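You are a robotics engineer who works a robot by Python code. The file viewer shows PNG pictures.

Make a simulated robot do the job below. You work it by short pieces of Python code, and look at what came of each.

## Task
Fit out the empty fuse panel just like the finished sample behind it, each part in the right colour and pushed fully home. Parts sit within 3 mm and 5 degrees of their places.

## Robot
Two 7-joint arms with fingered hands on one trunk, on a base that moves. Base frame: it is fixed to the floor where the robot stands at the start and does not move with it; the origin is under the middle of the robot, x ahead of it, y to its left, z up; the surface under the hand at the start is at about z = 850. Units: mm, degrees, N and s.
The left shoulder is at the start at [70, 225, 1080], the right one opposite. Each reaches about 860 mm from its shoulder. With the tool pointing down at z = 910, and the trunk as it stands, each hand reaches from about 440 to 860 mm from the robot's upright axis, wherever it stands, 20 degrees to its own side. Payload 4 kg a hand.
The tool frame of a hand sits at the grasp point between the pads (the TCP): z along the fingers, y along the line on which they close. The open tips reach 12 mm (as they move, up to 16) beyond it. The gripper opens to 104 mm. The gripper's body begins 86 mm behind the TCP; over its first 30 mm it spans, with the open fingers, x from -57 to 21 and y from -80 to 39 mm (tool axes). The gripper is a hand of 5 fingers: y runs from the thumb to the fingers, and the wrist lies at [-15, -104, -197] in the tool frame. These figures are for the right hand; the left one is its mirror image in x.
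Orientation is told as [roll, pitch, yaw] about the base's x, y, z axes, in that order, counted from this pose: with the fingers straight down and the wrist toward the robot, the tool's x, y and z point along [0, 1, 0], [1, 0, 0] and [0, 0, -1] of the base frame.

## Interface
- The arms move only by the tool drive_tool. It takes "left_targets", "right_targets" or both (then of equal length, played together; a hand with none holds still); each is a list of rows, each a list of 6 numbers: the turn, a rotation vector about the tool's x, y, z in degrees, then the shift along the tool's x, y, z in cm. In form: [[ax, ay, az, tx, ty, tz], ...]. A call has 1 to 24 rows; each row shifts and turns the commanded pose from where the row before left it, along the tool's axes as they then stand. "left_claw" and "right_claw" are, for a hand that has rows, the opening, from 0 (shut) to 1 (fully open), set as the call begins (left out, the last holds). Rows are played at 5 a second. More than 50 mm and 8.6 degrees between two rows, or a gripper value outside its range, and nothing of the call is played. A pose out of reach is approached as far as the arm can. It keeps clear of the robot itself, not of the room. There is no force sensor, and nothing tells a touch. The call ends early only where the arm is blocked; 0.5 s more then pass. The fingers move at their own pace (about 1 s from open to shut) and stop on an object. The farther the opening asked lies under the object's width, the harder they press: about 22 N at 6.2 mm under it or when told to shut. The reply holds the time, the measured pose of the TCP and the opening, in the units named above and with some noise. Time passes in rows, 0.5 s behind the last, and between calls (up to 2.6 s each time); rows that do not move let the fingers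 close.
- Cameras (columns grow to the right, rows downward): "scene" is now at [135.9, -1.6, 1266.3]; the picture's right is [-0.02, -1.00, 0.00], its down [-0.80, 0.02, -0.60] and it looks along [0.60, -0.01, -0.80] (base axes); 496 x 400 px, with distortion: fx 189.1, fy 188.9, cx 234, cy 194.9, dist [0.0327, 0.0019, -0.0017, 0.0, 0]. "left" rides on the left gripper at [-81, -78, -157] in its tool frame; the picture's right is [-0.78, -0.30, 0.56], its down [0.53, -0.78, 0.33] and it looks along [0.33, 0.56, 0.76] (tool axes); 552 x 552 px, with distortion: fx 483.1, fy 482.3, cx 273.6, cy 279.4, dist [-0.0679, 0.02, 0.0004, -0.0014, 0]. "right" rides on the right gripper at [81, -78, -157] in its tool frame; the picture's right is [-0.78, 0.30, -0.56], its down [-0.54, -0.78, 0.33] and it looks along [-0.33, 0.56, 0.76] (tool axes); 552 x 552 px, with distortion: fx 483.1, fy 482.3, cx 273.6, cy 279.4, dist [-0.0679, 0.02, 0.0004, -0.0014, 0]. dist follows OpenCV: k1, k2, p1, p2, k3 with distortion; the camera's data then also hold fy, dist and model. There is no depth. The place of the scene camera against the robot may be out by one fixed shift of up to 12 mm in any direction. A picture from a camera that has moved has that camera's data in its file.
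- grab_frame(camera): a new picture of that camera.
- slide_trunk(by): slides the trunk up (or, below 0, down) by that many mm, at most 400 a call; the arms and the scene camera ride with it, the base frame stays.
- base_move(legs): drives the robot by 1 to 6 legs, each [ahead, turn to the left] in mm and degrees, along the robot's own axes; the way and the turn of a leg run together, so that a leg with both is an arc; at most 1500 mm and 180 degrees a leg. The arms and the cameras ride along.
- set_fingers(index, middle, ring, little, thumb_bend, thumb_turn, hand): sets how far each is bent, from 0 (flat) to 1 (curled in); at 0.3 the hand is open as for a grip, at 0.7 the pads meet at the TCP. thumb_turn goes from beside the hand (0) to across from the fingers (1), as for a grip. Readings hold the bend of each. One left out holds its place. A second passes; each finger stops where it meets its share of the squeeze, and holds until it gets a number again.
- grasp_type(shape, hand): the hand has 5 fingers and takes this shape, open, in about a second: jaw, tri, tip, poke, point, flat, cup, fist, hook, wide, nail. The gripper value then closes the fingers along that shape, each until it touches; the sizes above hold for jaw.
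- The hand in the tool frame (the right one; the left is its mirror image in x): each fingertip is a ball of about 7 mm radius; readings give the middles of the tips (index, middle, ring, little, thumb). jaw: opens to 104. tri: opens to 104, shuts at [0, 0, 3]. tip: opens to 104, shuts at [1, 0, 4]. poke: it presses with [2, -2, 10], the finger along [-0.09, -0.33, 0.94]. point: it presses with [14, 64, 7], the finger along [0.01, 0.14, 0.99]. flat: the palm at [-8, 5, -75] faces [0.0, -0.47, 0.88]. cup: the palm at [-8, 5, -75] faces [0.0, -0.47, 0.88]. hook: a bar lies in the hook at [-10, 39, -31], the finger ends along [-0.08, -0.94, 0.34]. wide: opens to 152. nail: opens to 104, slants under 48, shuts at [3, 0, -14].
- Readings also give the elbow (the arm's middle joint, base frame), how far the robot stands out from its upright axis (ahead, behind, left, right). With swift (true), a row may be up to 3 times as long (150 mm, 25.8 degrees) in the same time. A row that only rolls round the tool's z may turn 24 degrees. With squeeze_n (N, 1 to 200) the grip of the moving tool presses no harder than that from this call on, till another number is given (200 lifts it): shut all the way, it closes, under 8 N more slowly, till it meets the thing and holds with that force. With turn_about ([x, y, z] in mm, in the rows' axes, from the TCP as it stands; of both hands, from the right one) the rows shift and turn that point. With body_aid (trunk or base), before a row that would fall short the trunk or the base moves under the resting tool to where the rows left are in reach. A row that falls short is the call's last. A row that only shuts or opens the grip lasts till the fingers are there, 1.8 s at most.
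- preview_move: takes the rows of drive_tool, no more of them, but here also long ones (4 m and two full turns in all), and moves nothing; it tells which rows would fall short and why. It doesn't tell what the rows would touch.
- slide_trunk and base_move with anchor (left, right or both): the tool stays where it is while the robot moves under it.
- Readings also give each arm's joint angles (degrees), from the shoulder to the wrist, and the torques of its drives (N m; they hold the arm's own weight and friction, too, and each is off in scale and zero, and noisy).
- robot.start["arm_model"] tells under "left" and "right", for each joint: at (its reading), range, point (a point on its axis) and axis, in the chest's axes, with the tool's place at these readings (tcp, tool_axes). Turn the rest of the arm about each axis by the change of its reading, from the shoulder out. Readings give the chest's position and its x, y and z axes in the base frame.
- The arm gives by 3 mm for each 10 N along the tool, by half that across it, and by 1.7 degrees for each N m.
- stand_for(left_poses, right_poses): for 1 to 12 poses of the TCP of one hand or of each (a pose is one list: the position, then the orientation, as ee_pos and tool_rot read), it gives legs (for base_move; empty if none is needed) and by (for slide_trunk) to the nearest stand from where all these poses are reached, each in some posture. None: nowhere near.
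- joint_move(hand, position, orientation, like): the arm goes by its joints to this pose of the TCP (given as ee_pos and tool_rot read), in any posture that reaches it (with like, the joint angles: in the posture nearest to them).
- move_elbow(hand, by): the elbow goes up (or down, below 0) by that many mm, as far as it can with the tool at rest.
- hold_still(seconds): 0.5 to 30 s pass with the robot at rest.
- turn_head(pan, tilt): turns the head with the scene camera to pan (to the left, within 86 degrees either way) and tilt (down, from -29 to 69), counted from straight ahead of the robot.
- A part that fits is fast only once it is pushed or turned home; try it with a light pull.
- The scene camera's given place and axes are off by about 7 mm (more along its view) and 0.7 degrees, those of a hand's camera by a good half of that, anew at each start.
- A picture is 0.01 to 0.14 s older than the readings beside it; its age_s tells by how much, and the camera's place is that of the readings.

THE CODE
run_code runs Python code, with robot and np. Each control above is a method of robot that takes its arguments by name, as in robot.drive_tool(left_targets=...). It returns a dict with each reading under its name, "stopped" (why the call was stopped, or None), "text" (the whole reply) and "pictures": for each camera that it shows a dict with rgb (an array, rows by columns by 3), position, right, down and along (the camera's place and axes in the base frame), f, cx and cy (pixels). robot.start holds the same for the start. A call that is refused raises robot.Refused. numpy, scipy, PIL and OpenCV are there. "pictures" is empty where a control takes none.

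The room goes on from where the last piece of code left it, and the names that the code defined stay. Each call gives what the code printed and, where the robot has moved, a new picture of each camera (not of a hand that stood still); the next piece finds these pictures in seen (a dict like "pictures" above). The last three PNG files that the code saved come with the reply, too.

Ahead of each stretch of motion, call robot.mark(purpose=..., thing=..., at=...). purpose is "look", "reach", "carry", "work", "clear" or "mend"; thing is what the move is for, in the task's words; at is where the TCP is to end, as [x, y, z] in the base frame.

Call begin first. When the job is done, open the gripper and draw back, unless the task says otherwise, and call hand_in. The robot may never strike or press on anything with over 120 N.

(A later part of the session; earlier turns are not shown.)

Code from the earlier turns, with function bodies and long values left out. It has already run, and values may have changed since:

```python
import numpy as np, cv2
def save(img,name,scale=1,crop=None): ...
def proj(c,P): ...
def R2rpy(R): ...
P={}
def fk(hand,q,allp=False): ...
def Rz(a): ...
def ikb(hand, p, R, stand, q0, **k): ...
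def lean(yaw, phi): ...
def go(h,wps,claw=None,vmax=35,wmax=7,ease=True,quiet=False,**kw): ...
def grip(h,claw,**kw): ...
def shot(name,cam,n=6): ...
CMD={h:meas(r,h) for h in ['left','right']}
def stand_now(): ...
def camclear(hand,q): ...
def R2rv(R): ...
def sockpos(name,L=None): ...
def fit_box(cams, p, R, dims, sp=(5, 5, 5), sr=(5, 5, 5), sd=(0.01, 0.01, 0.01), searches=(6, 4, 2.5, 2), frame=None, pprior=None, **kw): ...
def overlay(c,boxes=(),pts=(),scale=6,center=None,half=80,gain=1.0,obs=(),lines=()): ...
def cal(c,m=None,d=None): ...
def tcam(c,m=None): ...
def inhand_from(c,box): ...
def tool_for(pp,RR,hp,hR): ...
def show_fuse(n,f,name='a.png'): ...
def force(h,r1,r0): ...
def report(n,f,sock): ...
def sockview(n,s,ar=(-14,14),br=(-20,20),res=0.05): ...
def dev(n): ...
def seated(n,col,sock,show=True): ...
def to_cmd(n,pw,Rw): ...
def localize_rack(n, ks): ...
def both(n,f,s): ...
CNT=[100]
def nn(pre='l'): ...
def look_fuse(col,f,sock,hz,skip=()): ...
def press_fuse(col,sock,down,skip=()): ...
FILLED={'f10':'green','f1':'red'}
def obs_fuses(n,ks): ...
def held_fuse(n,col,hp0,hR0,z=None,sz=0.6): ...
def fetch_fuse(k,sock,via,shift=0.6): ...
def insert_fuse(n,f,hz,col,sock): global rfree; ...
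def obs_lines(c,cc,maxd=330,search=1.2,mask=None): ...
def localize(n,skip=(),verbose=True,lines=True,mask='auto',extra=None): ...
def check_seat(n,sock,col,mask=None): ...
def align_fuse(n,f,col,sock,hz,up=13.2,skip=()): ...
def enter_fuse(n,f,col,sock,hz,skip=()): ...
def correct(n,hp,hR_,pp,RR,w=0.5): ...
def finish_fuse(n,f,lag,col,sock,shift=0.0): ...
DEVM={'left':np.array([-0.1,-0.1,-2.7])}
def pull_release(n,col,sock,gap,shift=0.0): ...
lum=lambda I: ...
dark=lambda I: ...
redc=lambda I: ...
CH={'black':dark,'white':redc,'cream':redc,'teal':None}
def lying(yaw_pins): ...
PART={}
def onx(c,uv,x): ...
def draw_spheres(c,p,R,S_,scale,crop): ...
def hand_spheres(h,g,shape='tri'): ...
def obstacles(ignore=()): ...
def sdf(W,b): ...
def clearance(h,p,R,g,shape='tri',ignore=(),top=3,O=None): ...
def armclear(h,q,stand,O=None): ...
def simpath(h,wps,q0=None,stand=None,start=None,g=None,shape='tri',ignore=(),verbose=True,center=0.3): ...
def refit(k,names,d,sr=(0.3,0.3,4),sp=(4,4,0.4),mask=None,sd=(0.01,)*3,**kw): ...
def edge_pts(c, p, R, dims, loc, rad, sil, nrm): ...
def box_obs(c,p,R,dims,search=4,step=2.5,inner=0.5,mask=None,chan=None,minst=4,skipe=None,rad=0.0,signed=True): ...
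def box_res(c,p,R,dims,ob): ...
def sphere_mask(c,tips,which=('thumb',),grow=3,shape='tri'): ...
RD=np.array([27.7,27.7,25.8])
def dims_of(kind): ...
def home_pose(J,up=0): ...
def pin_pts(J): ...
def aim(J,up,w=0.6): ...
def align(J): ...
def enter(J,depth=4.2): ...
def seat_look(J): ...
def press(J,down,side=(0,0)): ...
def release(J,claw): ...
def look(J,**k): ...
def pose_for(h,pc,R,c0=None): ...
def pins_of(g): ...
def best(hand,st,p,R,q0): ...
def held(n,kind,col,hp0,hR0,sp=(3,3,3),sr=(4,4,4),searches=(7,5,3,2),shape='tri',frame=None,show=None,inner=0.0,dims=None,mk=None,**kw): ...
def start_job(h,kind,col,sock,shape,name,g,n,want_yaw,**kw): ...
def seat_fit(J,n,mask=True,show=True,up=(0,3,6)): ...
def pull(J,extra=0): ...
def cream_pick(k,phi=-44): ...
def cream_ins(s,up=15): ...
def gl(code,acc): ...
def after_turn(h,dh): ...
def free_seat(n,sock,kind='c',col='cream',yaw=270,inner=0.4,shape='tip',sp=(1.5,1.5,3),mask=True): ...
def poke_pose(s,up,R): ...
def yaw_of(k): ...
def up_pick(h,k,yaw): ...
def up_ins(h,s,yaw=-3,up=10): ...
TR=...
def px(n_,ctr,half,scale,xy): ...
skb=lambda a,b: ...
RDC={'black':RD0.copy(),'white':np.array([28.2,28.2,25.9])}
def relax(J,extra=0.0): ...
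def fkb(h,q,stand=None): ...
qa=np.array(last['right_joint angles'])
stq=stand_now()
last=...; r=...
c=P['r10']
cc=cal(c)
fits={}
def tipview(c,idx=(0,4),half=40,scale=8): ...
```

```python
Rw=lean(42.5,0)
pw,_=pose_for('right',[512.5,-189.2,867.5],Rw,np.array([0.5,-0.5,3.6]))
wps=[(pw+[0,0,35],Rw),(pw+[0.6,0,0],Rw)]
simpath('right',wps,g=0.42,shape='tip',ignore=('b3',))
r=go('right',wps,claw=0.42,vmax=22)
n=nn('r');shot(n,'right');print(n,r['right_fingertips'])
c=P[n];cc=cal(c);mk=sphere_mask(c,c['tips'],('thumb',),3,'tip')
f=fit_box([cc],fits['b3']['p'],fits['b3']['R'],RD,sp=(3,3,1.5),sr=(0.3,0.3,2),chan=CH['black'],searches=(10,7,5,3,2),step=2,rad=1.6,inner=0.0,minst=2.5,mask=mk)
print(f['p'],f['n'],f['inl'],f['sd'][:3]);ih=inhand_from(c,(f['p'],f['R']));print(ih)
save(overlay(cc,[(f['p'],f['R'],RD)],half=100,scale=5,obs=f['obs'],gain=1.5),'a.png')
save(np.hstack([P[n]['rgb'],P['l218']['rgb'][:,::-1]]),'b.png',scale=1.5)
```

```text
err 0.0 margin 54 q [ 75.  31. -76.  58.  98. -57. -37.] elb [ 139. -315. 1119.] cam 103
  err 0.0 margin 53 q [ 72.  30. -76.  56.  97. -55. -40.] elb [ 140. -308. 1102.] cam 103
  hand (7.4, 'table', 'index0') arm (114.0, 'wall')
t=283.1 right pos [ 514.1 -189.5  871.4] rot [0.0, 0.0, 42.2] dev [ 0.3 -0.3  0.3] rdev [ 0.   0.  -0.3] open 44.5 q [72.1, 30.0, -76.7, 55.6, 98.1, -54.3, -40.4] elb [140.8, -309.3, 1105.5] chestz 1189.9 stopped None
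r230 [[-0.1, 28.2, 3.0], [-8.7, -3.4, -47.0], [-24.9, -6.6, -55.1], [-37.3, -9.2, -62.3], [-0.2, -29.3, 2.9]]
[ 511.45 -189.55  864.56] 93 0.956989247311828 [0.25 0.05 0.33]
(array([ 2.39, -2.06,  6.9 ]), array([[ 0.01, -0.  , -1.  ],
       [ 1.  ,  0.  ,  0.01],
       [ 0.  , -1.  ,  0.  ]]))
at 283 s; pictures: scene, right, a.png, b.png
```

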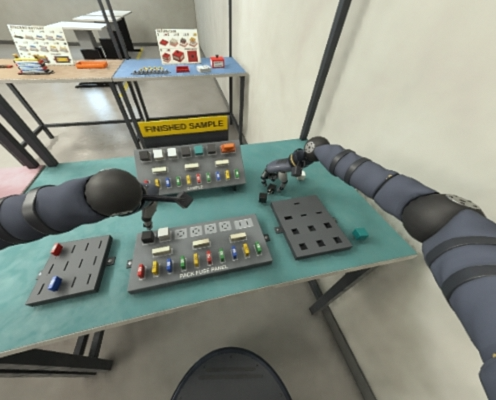

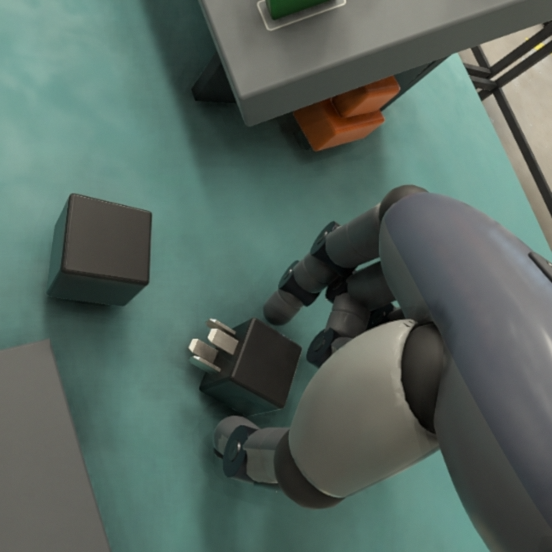

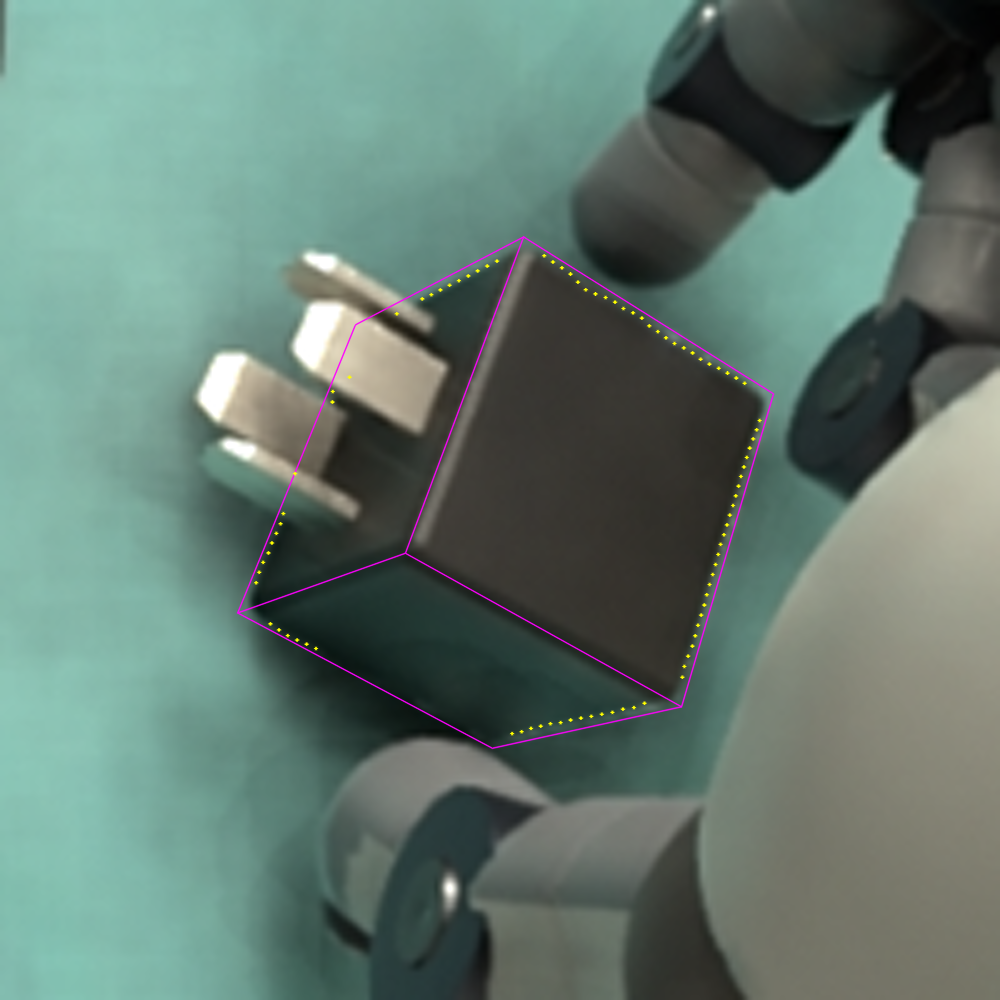

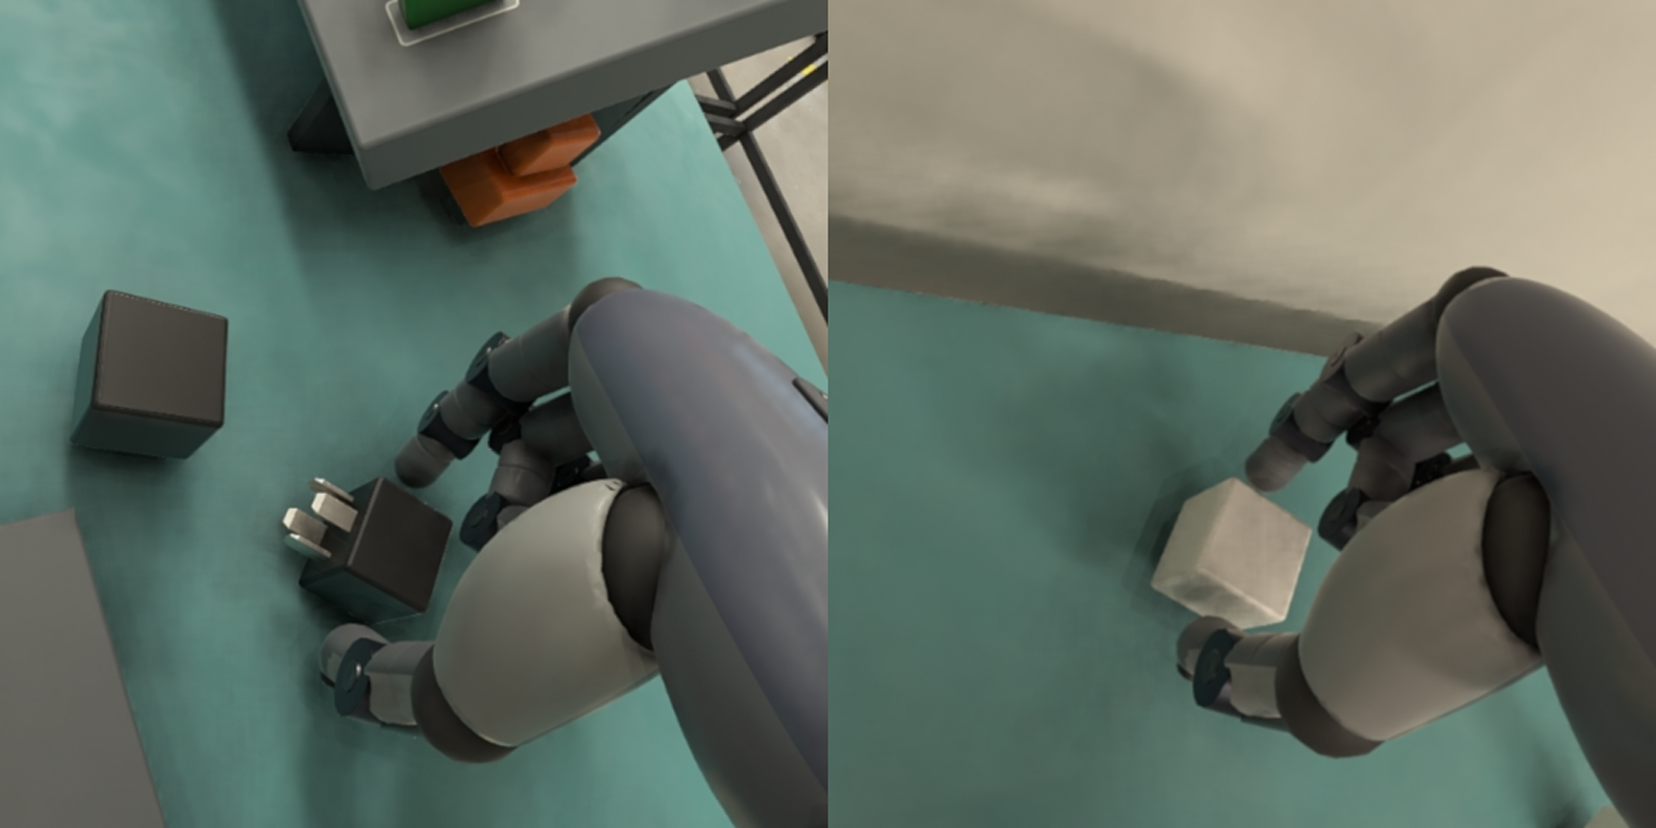

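```python
p_,R_=CMD['right'];Rs_=lean(-35,0);ps_=np.array([470,-10,p_[2]+0.2])
wps=[(p_+[0,0,42],R_),(np.array([476,-105,938.]),lean(5,0)),(ps_+[0,0,34],Rs_),(ps_,Rs_)]
simpath('right',wps,g=0.27,shape='tip',ignore=('b3','table'))
r=grip('right',0.0,squeeze_n=8);print(r['right_opening'],r['right_fingertips'])
robot.mark(purpose='carry',thing='black relay',at=list(ps_))
r=go('right',wps,vmax=30)
n=nn('r');shot(n,'right');print(n,r['right_fingertips'])
nl=nn();shot(nl,'left')
```

```text
err 0.0 margin 54 q [ 76.  31. -76.  59.  98. -58. -37.] elb [ 140. -316. 1122.] cam 103
  err 0.0 margin 52 q [ 82.  34. -88.  92.  58. -60.  46.] elb [ 135. -328. 1151.] cam 107
  err 0.0 margin 25 q [ 78.  11. -90.  85.  42. -90.  95.] elb [ 202. -219. 1123.] cam 107
  err 0.0 margin 26 q [ 75.  11. -92.  83.  39. -87.  97.] elb [ 199. -215. 1107.] cam 107
  hand (23.7, 'sfuses', 'index2') arm (112.4, 'wall')
t=284.4 right pos [ 514.1 -189.8  871.3] rot [0.0, 0.0, 42.2] dev [ 0.3 -0.6  0.2] rdev [ 0.   0.  -0.3] open 24.8 q [72.1, 30.0, -76.7, 55.6, 98.1, -54.3, -40.4] elb [140.8, -309.3, 1105.5] chestz 1189.9 stopped None
24.8 [[0.3, 18.9, 4.2], [-9.3, -4.0, -49.0], [-25.0, -6.6, -56.5], [-35.5, -7.9, -64.4], [-0.1, -19.8, 2.3]]
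t=287.9 right pos [469.   -9.7 871.7] rot [-0.2, -0.2, -35.1] dev [-1.   0.3  0.4] rdev [-0.3 -0.  -0.1] open 24.8 q [75.3, 11.0, -91.5, 83.1, 39.0, -87.7, 96.6] elb [199.9, -215.9, 1105.3] chestz 1188.3 stopped None
r231 [[0.3, 18.9, 4.2], [-8.6, -1.1, -58.6], [-25.2, -3.9, -66.3], [-37.1, -5.5, -70.0], [0.2, -18.6, 2.8]]
at 288 s; pictures: scene, right
```

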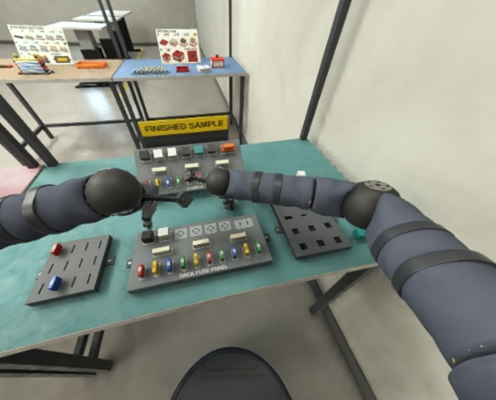

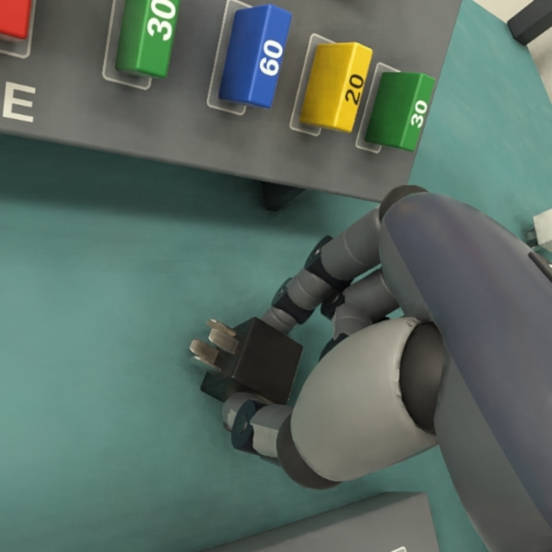

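```python
p_,R_=CMD['right']
robot.mark(purpose='clear',thing='black relay',at=list(p_+[0,0,45]))
r=grip('right',0.40)
shot(nn('r'),'right');n='r'+str(CNT[0]);c=P[n];cc=cal(c);mk=sphere_mask(c,c['tips'],('thumb',),3,'tip')
f=fit_box([cc],np.array([470,-9,865.]),lying(55),RD,sp=(3,3,1.5),sr=(0.3,0.3,3),chan=CH['black'],searches=(10,7,5,3,2),step=2,rad=1.6,inner=0.0,minst=2.5,mask=mk)
print(n,f['p'],pins_of(f),f['n'],f['inl'])
PART['b3'].update(p=np.r_[f['p'][:2]+[0,-1.0],866.0],R=f['R'])
pT,RT=pose_for('right',PART['t']['p']+[0,0,2.5],lean(-10.5,0),np.array([0.2,-0.4,3.4]))
robot.mark(purpose='reach',thing='teal relay',at=list(pT))
wps=[(p_+[0,0,42],R_),(np.array([440,-70,950.]),lean(-31,0)),(np.array([275,-320,948.]),lean(-13,0)),(pT+[0,0,36],RT)]
simpath('right',wps,g=0.4,shape='tip',ignore=('b3','table'))
r=go('right',wps)
n=nn('r');shot(n,'right');NT=n;print(n)
c=P[n];cc=cal(c);g=PART['t'];mk=sphere_mask(c,c['tips'],('thumb',),3,'tip')
f=fit_box([cc],g['p'],g['R'],np.array([28,28,25.9]),sp=(6,6,1.5),sr=(0.3,0.3,4),chan=None,searches=(14,10,6,4,2.5,1.5),step=2,rad=1.6,inner=0.3,minst=2.0,mask=mk)
print(f['p'],np.degrees(np.arctan2(f['R'][1,0],f['R'][0,0])),f['n'],f['inl'],f['sd'])
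save(overlay(cc,[(f['p'],f['R'],f['d'])],half=100,scale=5,obs=f['obs'],gain=1.3),'a.png')
```

```text
t=289.4 right pos [469.6 -11.1 871. ] rot [-0.2, -0.2, -34.9] dev [-0.4 -1.1 -0.3] rdev [-0.3 -0.   0.1] open 41.8 q [75.3, 11.1, -91.5, 83.0, 39.0, -87.6, 96.5] elb [199.9, -215.9, 1105.3] chestz 1188.3 stopped None
r233 [469.9   -8.3  865.06] 55.45791418731423 108 0.9259259259259259
  err 0.0 margin 24 q [ 79.  11. -89.  85.  42. -91.  95.] elb [ 201. -219. 1126.] cam 107
  err 0.0 margin 24 q [ 82.  25. -87.  99.  46. -91.  90.] elb [ 168. -286. 1147.] cam 107
  err 0.0 margin 22 q [ 79.  82. -87. 122.  58. -57.  48.] elb [-117. -425. 1177.] cam 107
  err 0.0 margin 23 q [ 76.  89. -89. 118.  62. -46.  36.] elb [-158. -420. 1183.] cam 107
  hand (17.7, 't', 'index0') arm (10.1, 'wall')
t=293.1 right pos [ 244.2 -365.6  919.3] rot [-0.1, 0.0, -10.6] dev [-1.2 -0.3  0.6] rdev [-0.1  0.  -0.1] open 42.0 q [72.4, 89.7, -86.2, 118.2, 61.9, -45.8, 36.1] elb [-156.5, -419.4, 1184.9] chestz 1189.0 stopped None
r234
[ 244.26 -364.39  874.7 ] -11.259203177356605 154 0.9805194805194806 [0.13 0.18 0.39 0.24 0.23 0.28 0.01 0.01 0.01]
at 293 s; pictures: scene, right, a.png
```

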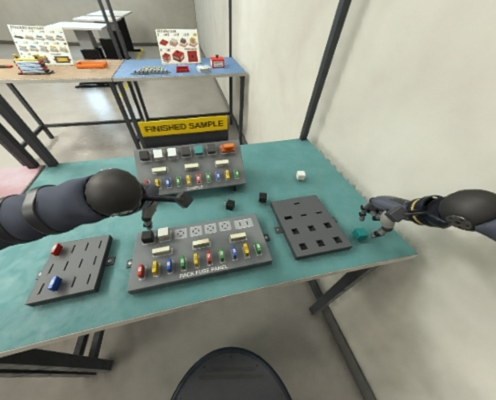

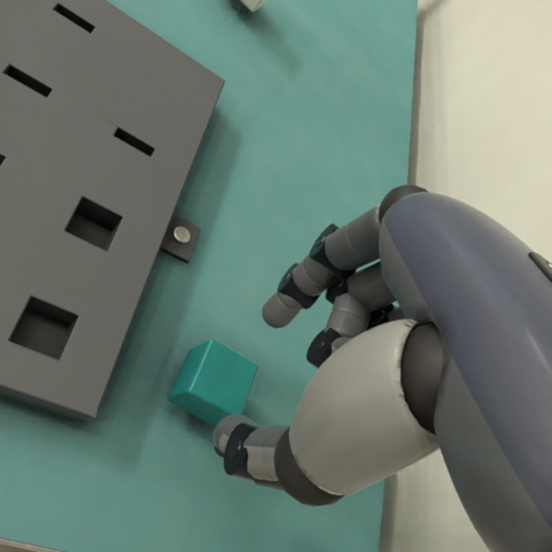

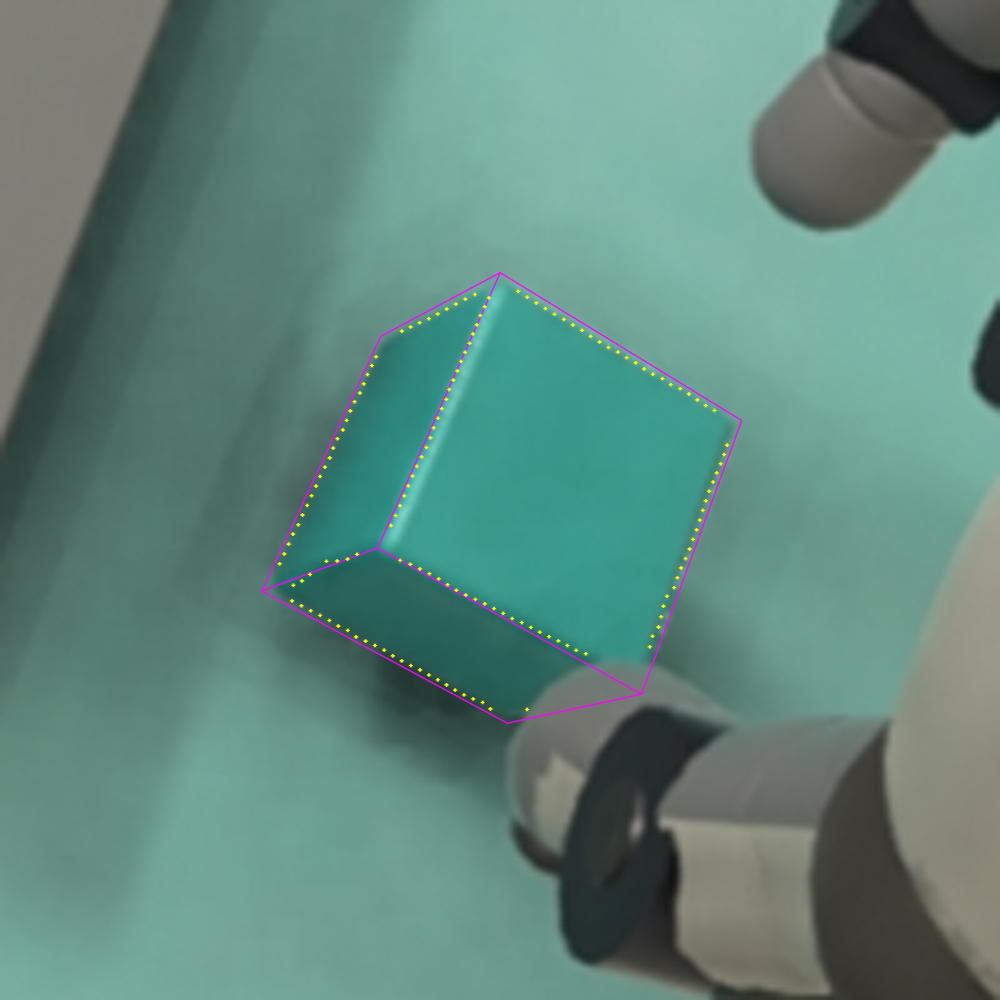

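```python
fT=f
g=PART['b3'];Rw=lean(pins_of(g)-90,-44)
pw,_=pose_for('left',g['p']+2.5*g['R'][:,2]+[0,0,0.3],Rw,np.array([0,-0.6,3.5]))
wps=[(np.array([440,70,955.]),lean(-27,-34)),(pw+[0,0,33],Rw)]
simpath('left',wps+[(pw,Rw)],g=0.4,shape='tip',ignore=('b3','table'))
robot.mark(purpose='reach',thing='black relay',at=list(pw))
r=go('left',wps)
n=nn();shot(n,'left');print(n)
c=P[n];cc=cal(c);mk=sphere_mask(c,c['tips'],('thumb',),3,'tip')
f=fit_box([cc],g['p'],g['R'],RD,sp=(4,4,1),sr=(0.3,0.3,3),chan=CH['black'],searches=(10,7,5,3,2),step=2,rad=1.6,inner=0.0,minst=2.5,mask=mk)
print(f['p'],pins_of(f),f['n'],f['inl'],f['sd'][:6])
save(overlay(cc,[(f['p'],f['R'],RD)],half=100,scale=5,obs=f['obs'],gain=1.6),'a.png')
```

```text
err 0.0 margin 7 q [  78.   17.  -88.  103.   32. -105.   54.] elb [ 337.  339. 1124.] cam 107
  err 0.0 margin 12 q [ 76.   1. -97.  80.  25. -95.  48.] elb [ 320.  247. 1109.] cam 107
  err 0.0 margin 21 q [ 74.   0. -99.  77.  23. -93.  49.] elb [ 314.  244. 1092.] cam 107
  hand (18.0, 'panel', 'thumb1') arm (77.0, 'f10')
t=295.5 left pos [467.7 -15.8 902.1] rot [44.1, -0.2, -34.3] dev [ 0.1 -2.1  0.3] rdev [-0.  -0.2  0.2] open 42.2 q [74.7, 0.4, -95.5, 79.3, 22.5, -95.9, 46.2] elb [318.0, 248.1, 1101.1] chestz 1191.3 stopped None
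l235
[468.9  -12.08 866.16] 55.1584818977672 113 0.9823008849557522 [0.3  0.18 0.18 0.23 0.25 0.41]
at 295 s; pictures: scene, left, a.png
```

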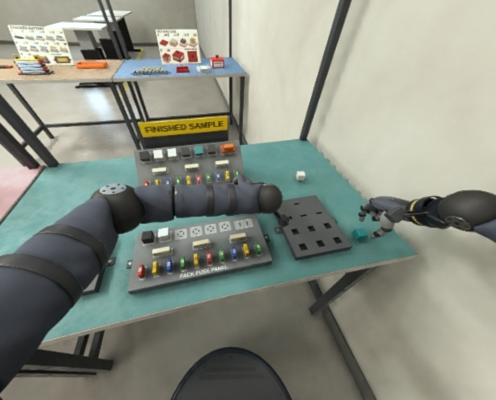

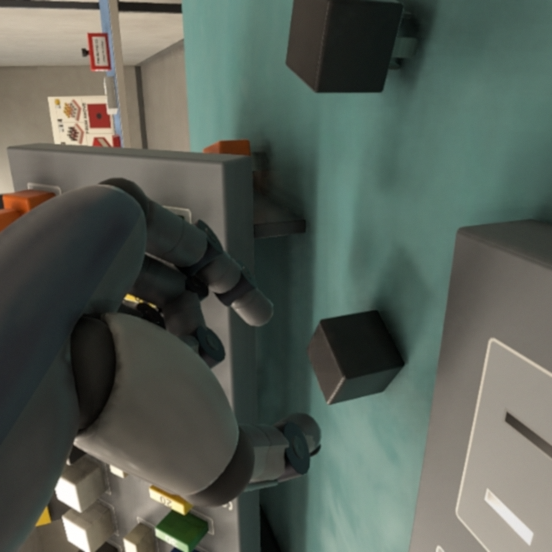

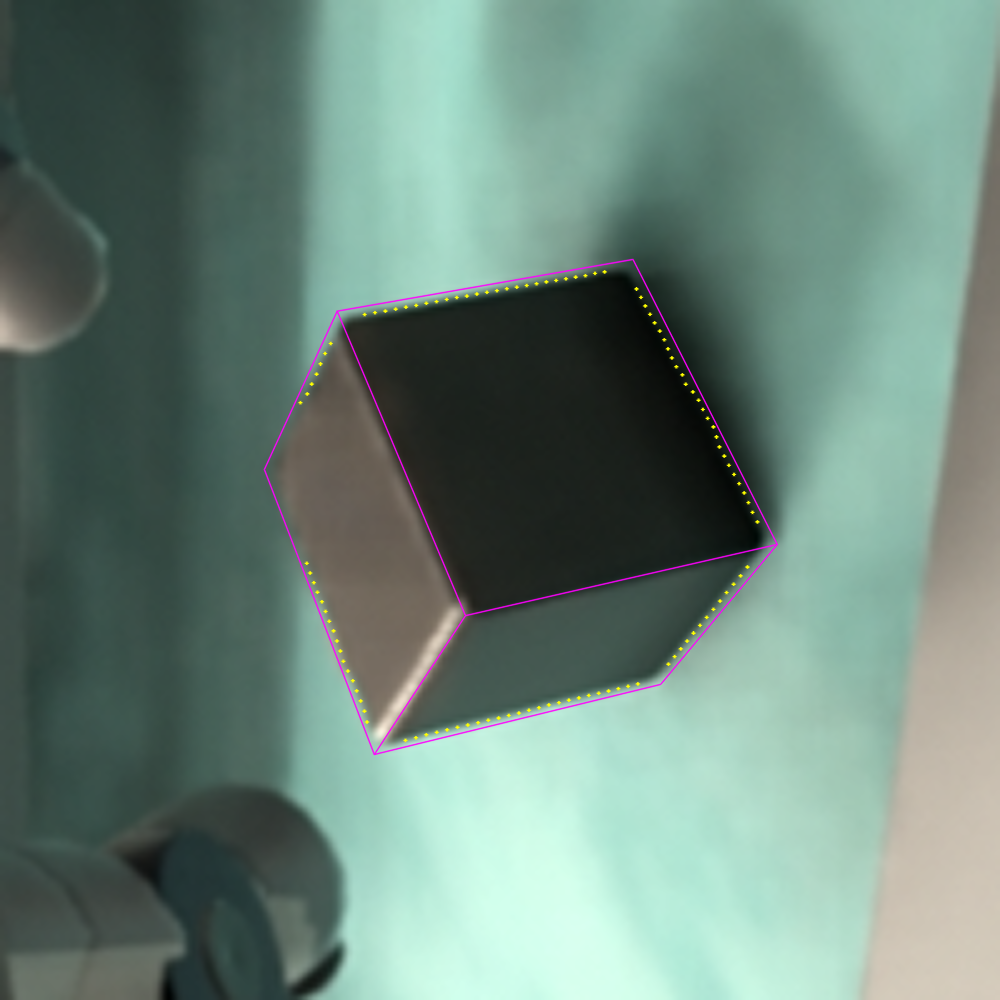

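```python
f3_=f
Rw=lean(pins_of(f)-90,-44)
pw,_=pose_for('left',f['p']+2.8*f['R'][:,2]+[0,0,0.0],Rw,np.array([0,-0.6,3.5]))
pcm,Rcm=to_cmd('l235',pw,Rw);print(pw,pcm,R2rpy(Rcm))
r=go('left',[(pcm,Rcm)],vmax=20)
n=nn();shot(n,'left');print(n,r['left_fingertips'])
c=P[n];cc=cal(c);mk=sphere_mask(c,c['tips'],('thumb',),3,'tip')
f=fit_box([cc],f3_['p'],f3_['R'],RD,sp=(2,2,1),sr=(0.3,0.3,1),chan=CH['black'],searches=(7,5,3,2),step=2,rad=1.6,inner=0.0,minst=2.5,mask=mk)
print(f['p'],pins_of(f),f['n'],f['inl'],f['sd'][:6]);ih=inhand_from(c,(f['p'],f['R']));print(ih)
print('pinch rel part (axis, up, top)',ih[1].T@(np.array([0,-0.5,3.5])-ih[0]))
save(overlay(cc,[(f['p'],f['R'],RD)],half=100,scale=5,obs=f['obs'],gain=1.6),'a.png')
```

```text
[466.4  -16.72 868.68] [465.7  -14.18 868.2 ] [ 43.97   0.15 -35.04]
t=296.7 left pos [464.7 -15.6 867.3] rot [44.0, -0.3, -34.9] dev [-1.  -1.4 -0.9] rdev [-0.2 -0.4  0.1] open 42.2 q [71.4, 0.0, -97.3, 77.1, 19.7, -93.2, 47.8] elb [309.3, 246.3, 1083.3] chestz 1191.3 stopped None
l236 [[0.4, 27.1, 3.8], [9.0, -4.3, -47.2], [25.3, -6.8, -56.2], [36.1, -7.5, -62.0], [-0.1, -30.4, 3.2]]
[468.63 -11.29 865.98] 55.2452004494685 88 0.9545454545454546 [0.65 0.36 0.32 0.23 0.27 0.74]
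(array([2.7 , 0.28, 5.05]), array([[-0.  ,  0.7 , -0.72],
       [ 1.  ,  0.  ,  0.  ],
       [ 0.  , -0.72, -0.7 ]]))
pinch rel part (axis, up, top) [-0.78 -0.77  3.01]
at 297 s; pictures: scene, left, a.png
```

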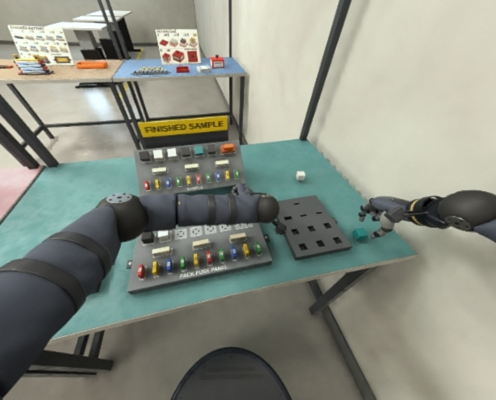

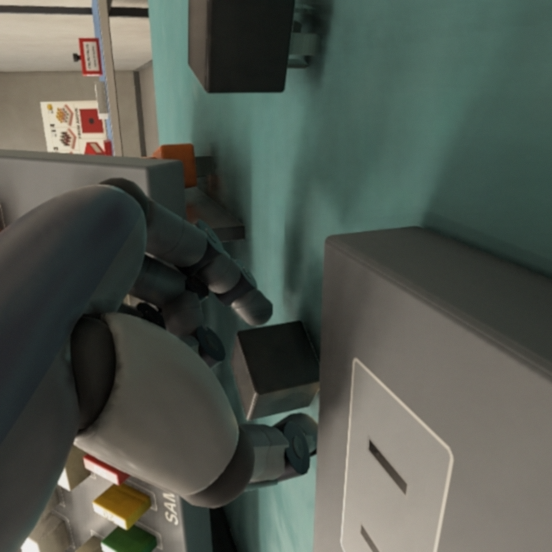

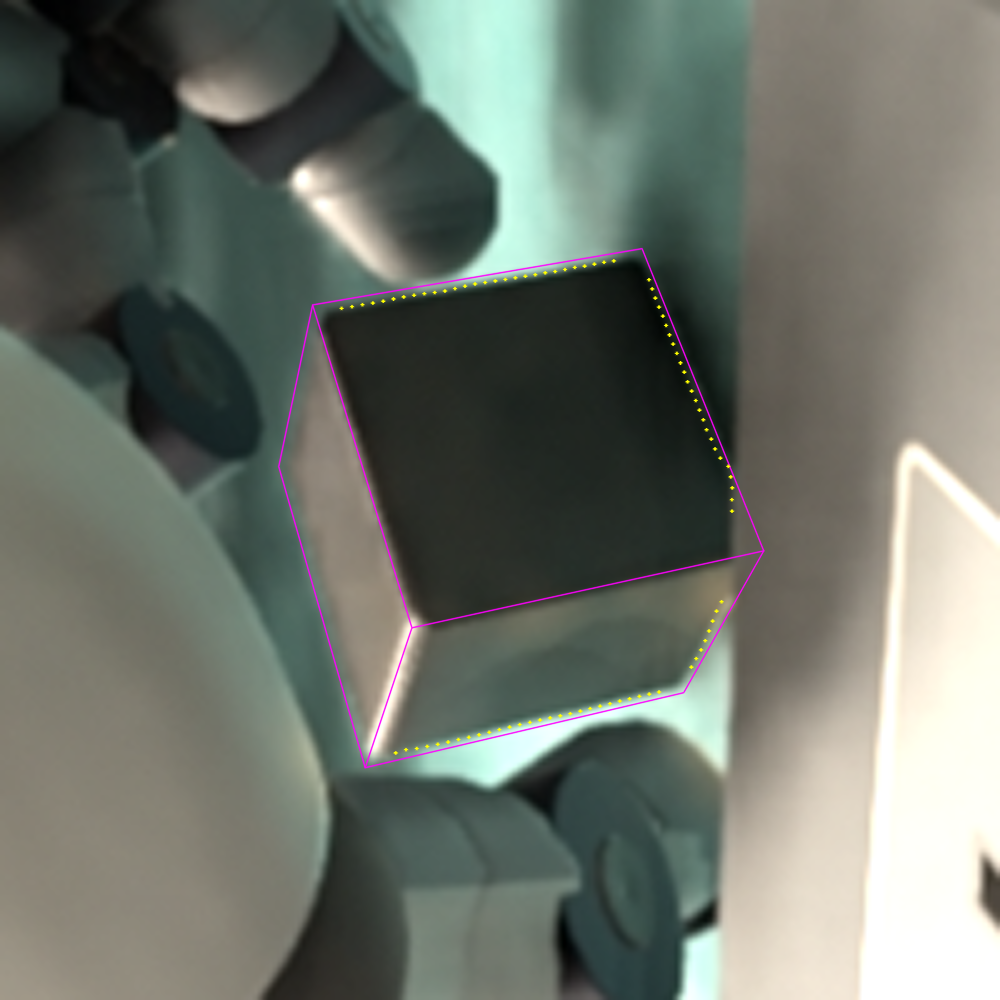

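```python
r=grip('left',0.0,squeeze_n=10);print(r['left_opening'],r['left_fingertips'])
PART['b3']['gone']=True
robot.mark(purpose='carry',thing='black relay',at=list(sockpos('r4')+[0,0,16]))
p_,R_=CMD['left']
r=go('left',[(p_+[0,0,62],R_)],vmax=25)
n=nn();shot(n,'left');print(n,r['left_fingertips'])
tp_=np.array(r['left_fingertips']);ym=(tp_[0,1]+tp_[4,1])/2;print(ym)
g=held(n,'r','black',np.array([2.5,ym,4.8]),ih[1],shape='tip',inner=0.0,sp=(2,0.4,2),sr=(1,1.5,1),minst=2.5)
save(overlay(tcam(P[n]),[(g['p'],g['R'],RD)],half=100,scale=5,obs=g['obs'],gain=1.8),'a.png')
J=start_job('left','r','black','r4','tip','black relay',g,n,-93,inner=0.0,gain=1.6,sr=0.5)
a=aim(J,20,0);print(a[0],R2rpy(a[1]))
wps=[(np.array([440,30,962.]),lean(-55,-15)),(np.array([395,108,958.]),lean(-85,32)),(a[0]+[0,0,16],a[1]),a]
simpath('left',wps+[(a[0]-[0,0,24],a[1])],g=0.27,shape='tip',ignore=('panel',))
print(clearance('left',a[0]-[0,0,23],a[1],0.27,'tip',top=5))
```

```text
t=298.4 left pos [464.8 -15.5 867.3] rot [44.0, -0.3, -34.9] dev [-0.9 -1.3 -0.9] rdev [-0.2 -0.4  0.1] open 24.2 q [71.4, 0.0, -97.3, 77.1, 19.7, -93.2, 47.8] elb [309.3, 246.3, 1083.3] chestz 1191.3 stopped None
24.2 [[0.6, 17.2, 3.6], [9.1, -4.0, -51.8], [24.5, -6.9, -60.1], [36.6, -8.9, -66.4], [-0.6, -20.8, 2.1]]
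t=299.6 left pos [465.2 -15.3 929.9] rot [43.9, -0.2, -34.9] dev [-0.5 -1.1 -0.3] rdev [-0.3 -0.2  0.1] open 23.6 q [77.2, 1.3, -93.6, 82.5, 24.4, -98.2, 44.7] elb [320.0, 249.3, 1116.4] chestz 1189.9 stopped None
l237 [[0.6, 17.2, 3.6], [9.7, -2.7, -58.5], [25.0, -4.3, -65.4], [37.0, -5.2, -69.5], [-0.6, -20.8, 2.1]]
-1.8000000000000007
 in hand [ 3.1  -1.73  5.35] [-0.18  1.2  -0.33] n 58 inl 0.91 sd [0.22 0.28 0.56 0.66 0.66 0.48] 
[385.91 122.26 917.03] [-46.96  -0.4  -93.58]
  err 0.0 margin 20 q [ 75.  28. -78. 106.  46. -75.  32.] elb [ 330.  402. 1117.] cam 107
  err 0.0 margin 37 q [ 66.  38. -64.  82. 113. -78. -22.] elb [ 304.  459. 1085.] cam 101
  err 0.0 margin 22 q [ 64.  30. -65.  64. 122. -93. -32.] elb [ 310.  419. 1067.] cam 88
  err 0.0 margin 22 q [ 62.  29. -65.  63. 121. -93. -34.] elb [ 308.  416. 1061.] cam 86
  err 0.0 margin 23 q [ 61.  28. -66.  60. 120. -92. -37.] elb [ 305.  410. 1052.] cam 84
  hand (19.1, 'sfuses', 'wrist0') arm (17.4, 'sfuses')
[(6.4, 'panel', 'index0'), (19.9, 'sfuses', 'wrist0'), (20.4, 'screams', 'wrist0'), (22.6, 'srelays', 'wrist0'), (31.6, 'table', 'index0')]
at 300 s; pictures: scene, left, a.png
```

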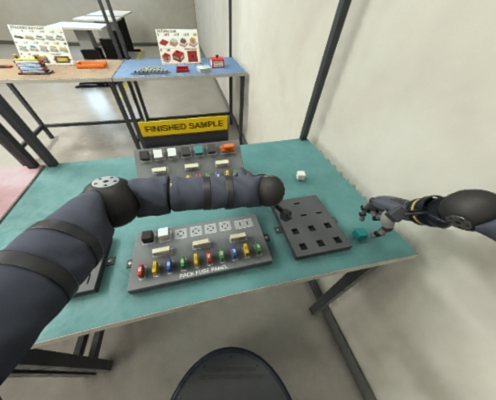

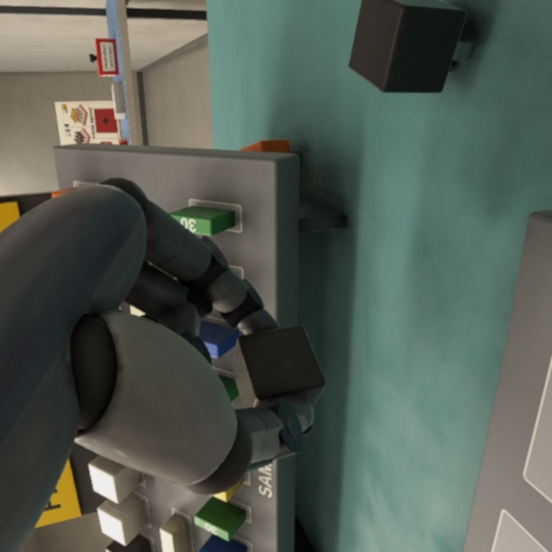

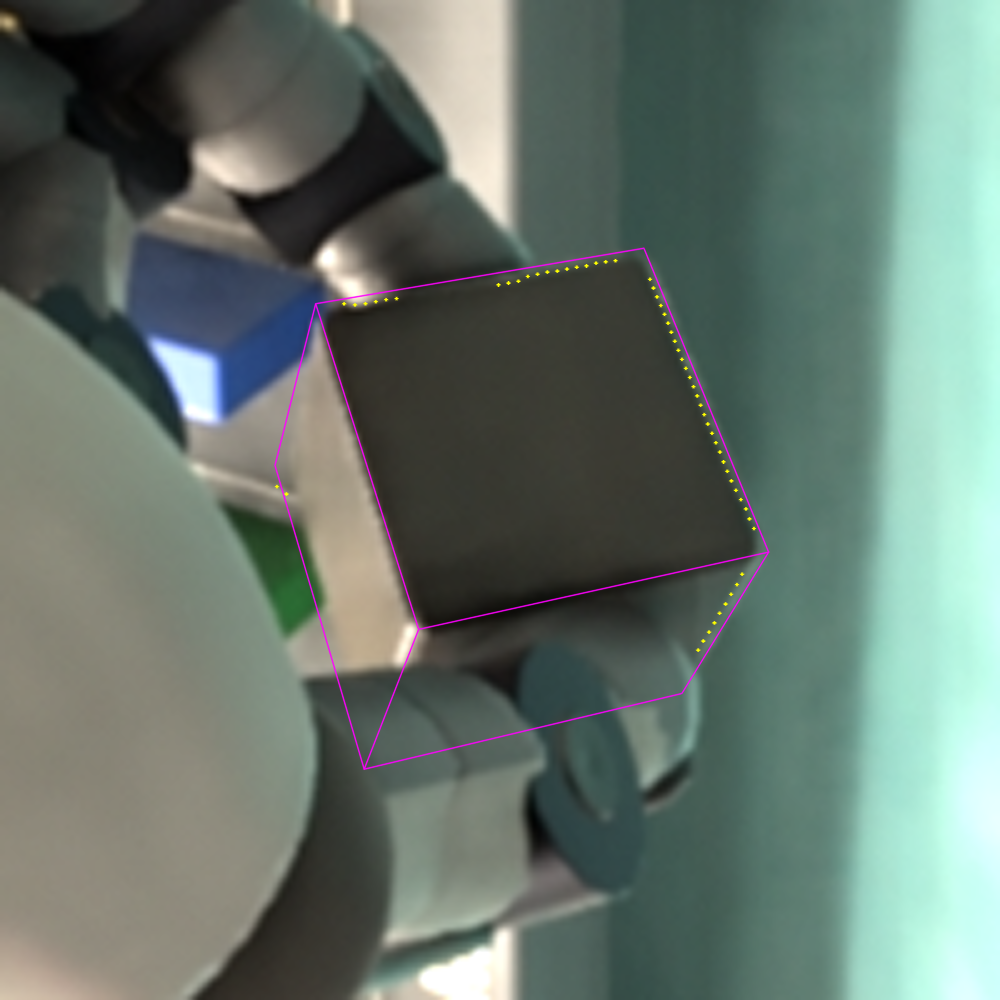

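```python
J['hR']=ih[1].copy();J['hp']=np.array([2.9,-1.7,5.2]);J['hp0']=J['hp'].copy()
DEVM['left']=np.array([-0.8,-0.5,0.5])
a=aim(J,20,0);wps[-1]=a;wps[-2]=(a[0]+[0,0,16],a[1])
r=go('left',wps)
look(J)
```

```text
t=303.4 left pos [385.3 122.3 915.6] rot [-45.8, -0.3, -93.2] dev [-1.3  0.3 -0.1] rdev [-0.  0.  0.] open 23.6 q [61.8, 29.2, -64.2, 63.4, 119.7, -92.0, -33.9] elb [303.7, 416.3, 1057.3] chestz 1190.4 stopped None
l238 sock 1 slots 6 rms 0.17 lines 235 0.13 corr [-0.96 -0.22  0.11  0.03 -0.02 -0.03]
 tool [385.35 121.34 915.39] dev [-1.28 -0.65 -0.31]
 in hand [ 2.7  -1.92  5.48] [ 0.36 -0.14 -0.02] n 78 inl 0.95 sd [0.05 0.06 0.29 0.44 0.33 0.27] 
 body [-0.79  0.04 19.13] rot [ 0.09  0.04 -0.53] tips [-0.81  0.07] err 0.89 tipz 7.43
at 303 s; pictures: scene, left, a.png
```

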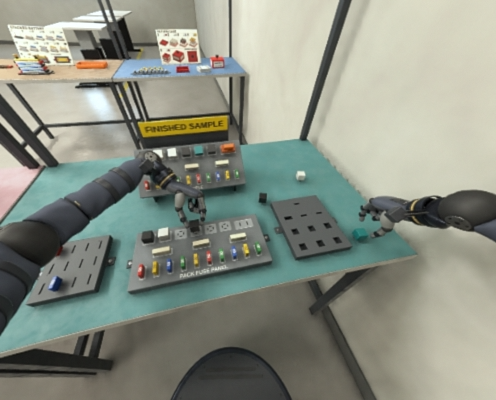

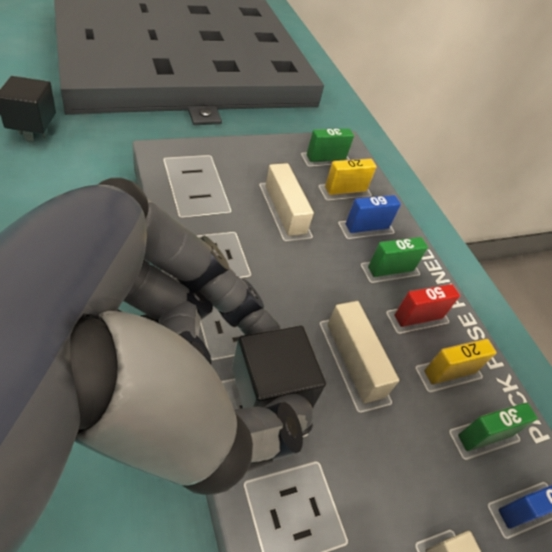

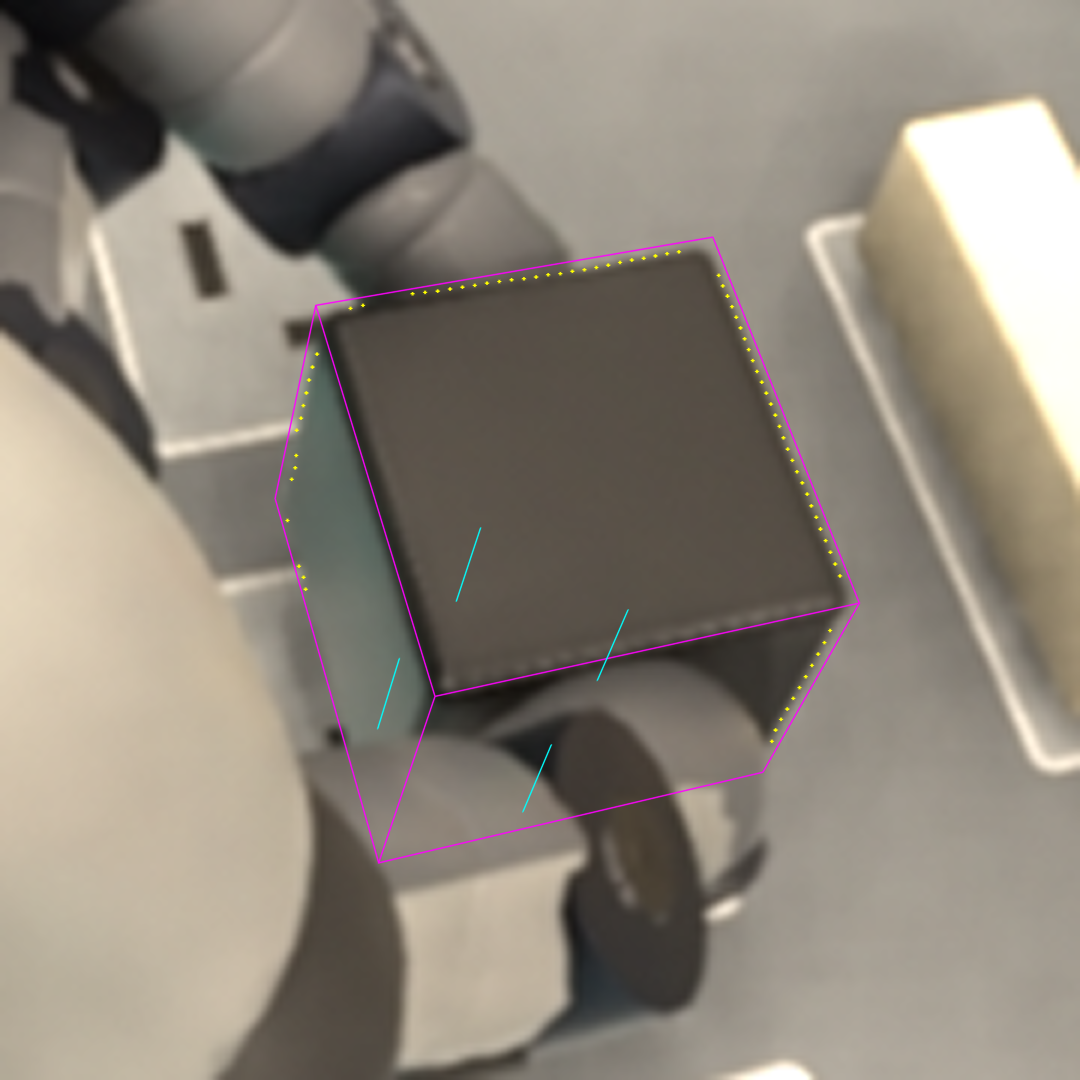

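```python
for s_ in ['f4','f5','f6','f7','f8','f9','f10']: print(s_,check_seat('l238',s_,FILLED[s_]))
free_seat('l238','c2',sp=(0.25,0.25,3));free_seat('l238','c3',sp=(0.25,0.25,3))
DEVM['left']=np.array([-1.1,-0.6,0.2])
robot.mark(purpose='work',thing='black relay',at=list(tool_for(*home_pose(J),J['hp'],J['hR'])[0]))
align(J)
if J['err']<0.6: enter(J)
```

```text
f4 (array([-0.04,  0.06,  0.24]), array([-0.1, -0. ,  0.4]), 94, 0.82)
f5 (array([-0.05,  0.03,  0.5 ]), array([-0.6, -0.1,  0.4]), 89, 0.87)
f6 (array([-0.02, -0.02,  0.66]), array([-0.4, -0.1,  0.6]), 74, 0.78)
f7 (array([ 0.03, -0.08,  0.6 ]), array([-0.9, -0.1,  0.5]), 70, 0.84)
f8 (array([ 0.03, -0.06,  1.24]), array([-0.6,  0. ,  0.5]), 71, 0.9)
f9 (array([ 0.05, -0.06,  1.46]), array([-1.2,  0.4,  0.2]), 72, 0.89)
f10 (array([ 0.01, -0.03,  0.67]), array([-0.7, -0.2,  0.1]), 49, 0.73)
l238 c2 [ 0.01 -0.11  1.46] [0.7 0.5 0.5] 123 1.0 [0.2  0.15 0.3 ] tool [54.78  8.16 37.79] meas [54.73  9.11 38.  ] corr [-0.96 -0.22  0.11]
l238 c3 [-0.07  0.04  0.37] [ 0.4  0.7 -0.2] 86 0.98 [0.15 0.22 0.25] tool [ 60.76 117.99  37.79] meas [ 60.71 118.94  38.  ] corr [-0.96 -0.22  0.11]
l239 sock 1 slots 7 rms 0.15 lines 242 0.12 corr [-1.54  0.2   0.91 -0.    0.05 -0.08]
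 tool [386.59 120.72 909.48] dev [-0.76 -1.2   0.09]
 in hand [ 2.68 -1.97  5.39] [ 0.22  0.07 -0.09] n 73 inl 0.99 sd [0.05 0.06 0.3  0.45 0.34 0.28] 
 body [ 0.53 -0.5  13.28] rot [ 0.28 -0.11 -0.17] tips [ 0.57 -0.37] err 0.59 tipz 1.58
 F [-0.52 -1.09  4.68]
l240 sock 1 slots 6 rms 0.17 lines 260 0.12 corr [-1.24  0.08  0.44  0.01  0.05 -0.05]
 tool [386.12 121.39 904.89] dev [-0.88 -0.85  1.33]
 in hand [ 2.23 -1.71  5.49] [ 0.09  0.2  -0.43] n 78 inl 0.94 sd [0.06 0.06 0.3  0.44 0.38 0.29] 
 body [-0.36 -0.11  8.95] rot [ 0.59 -0.32  0.11] tips [-0.24  0.15] err 0.25 tipz -2.75
 lag 1.24
at 305 s; pictures: scene, left, a.png
```

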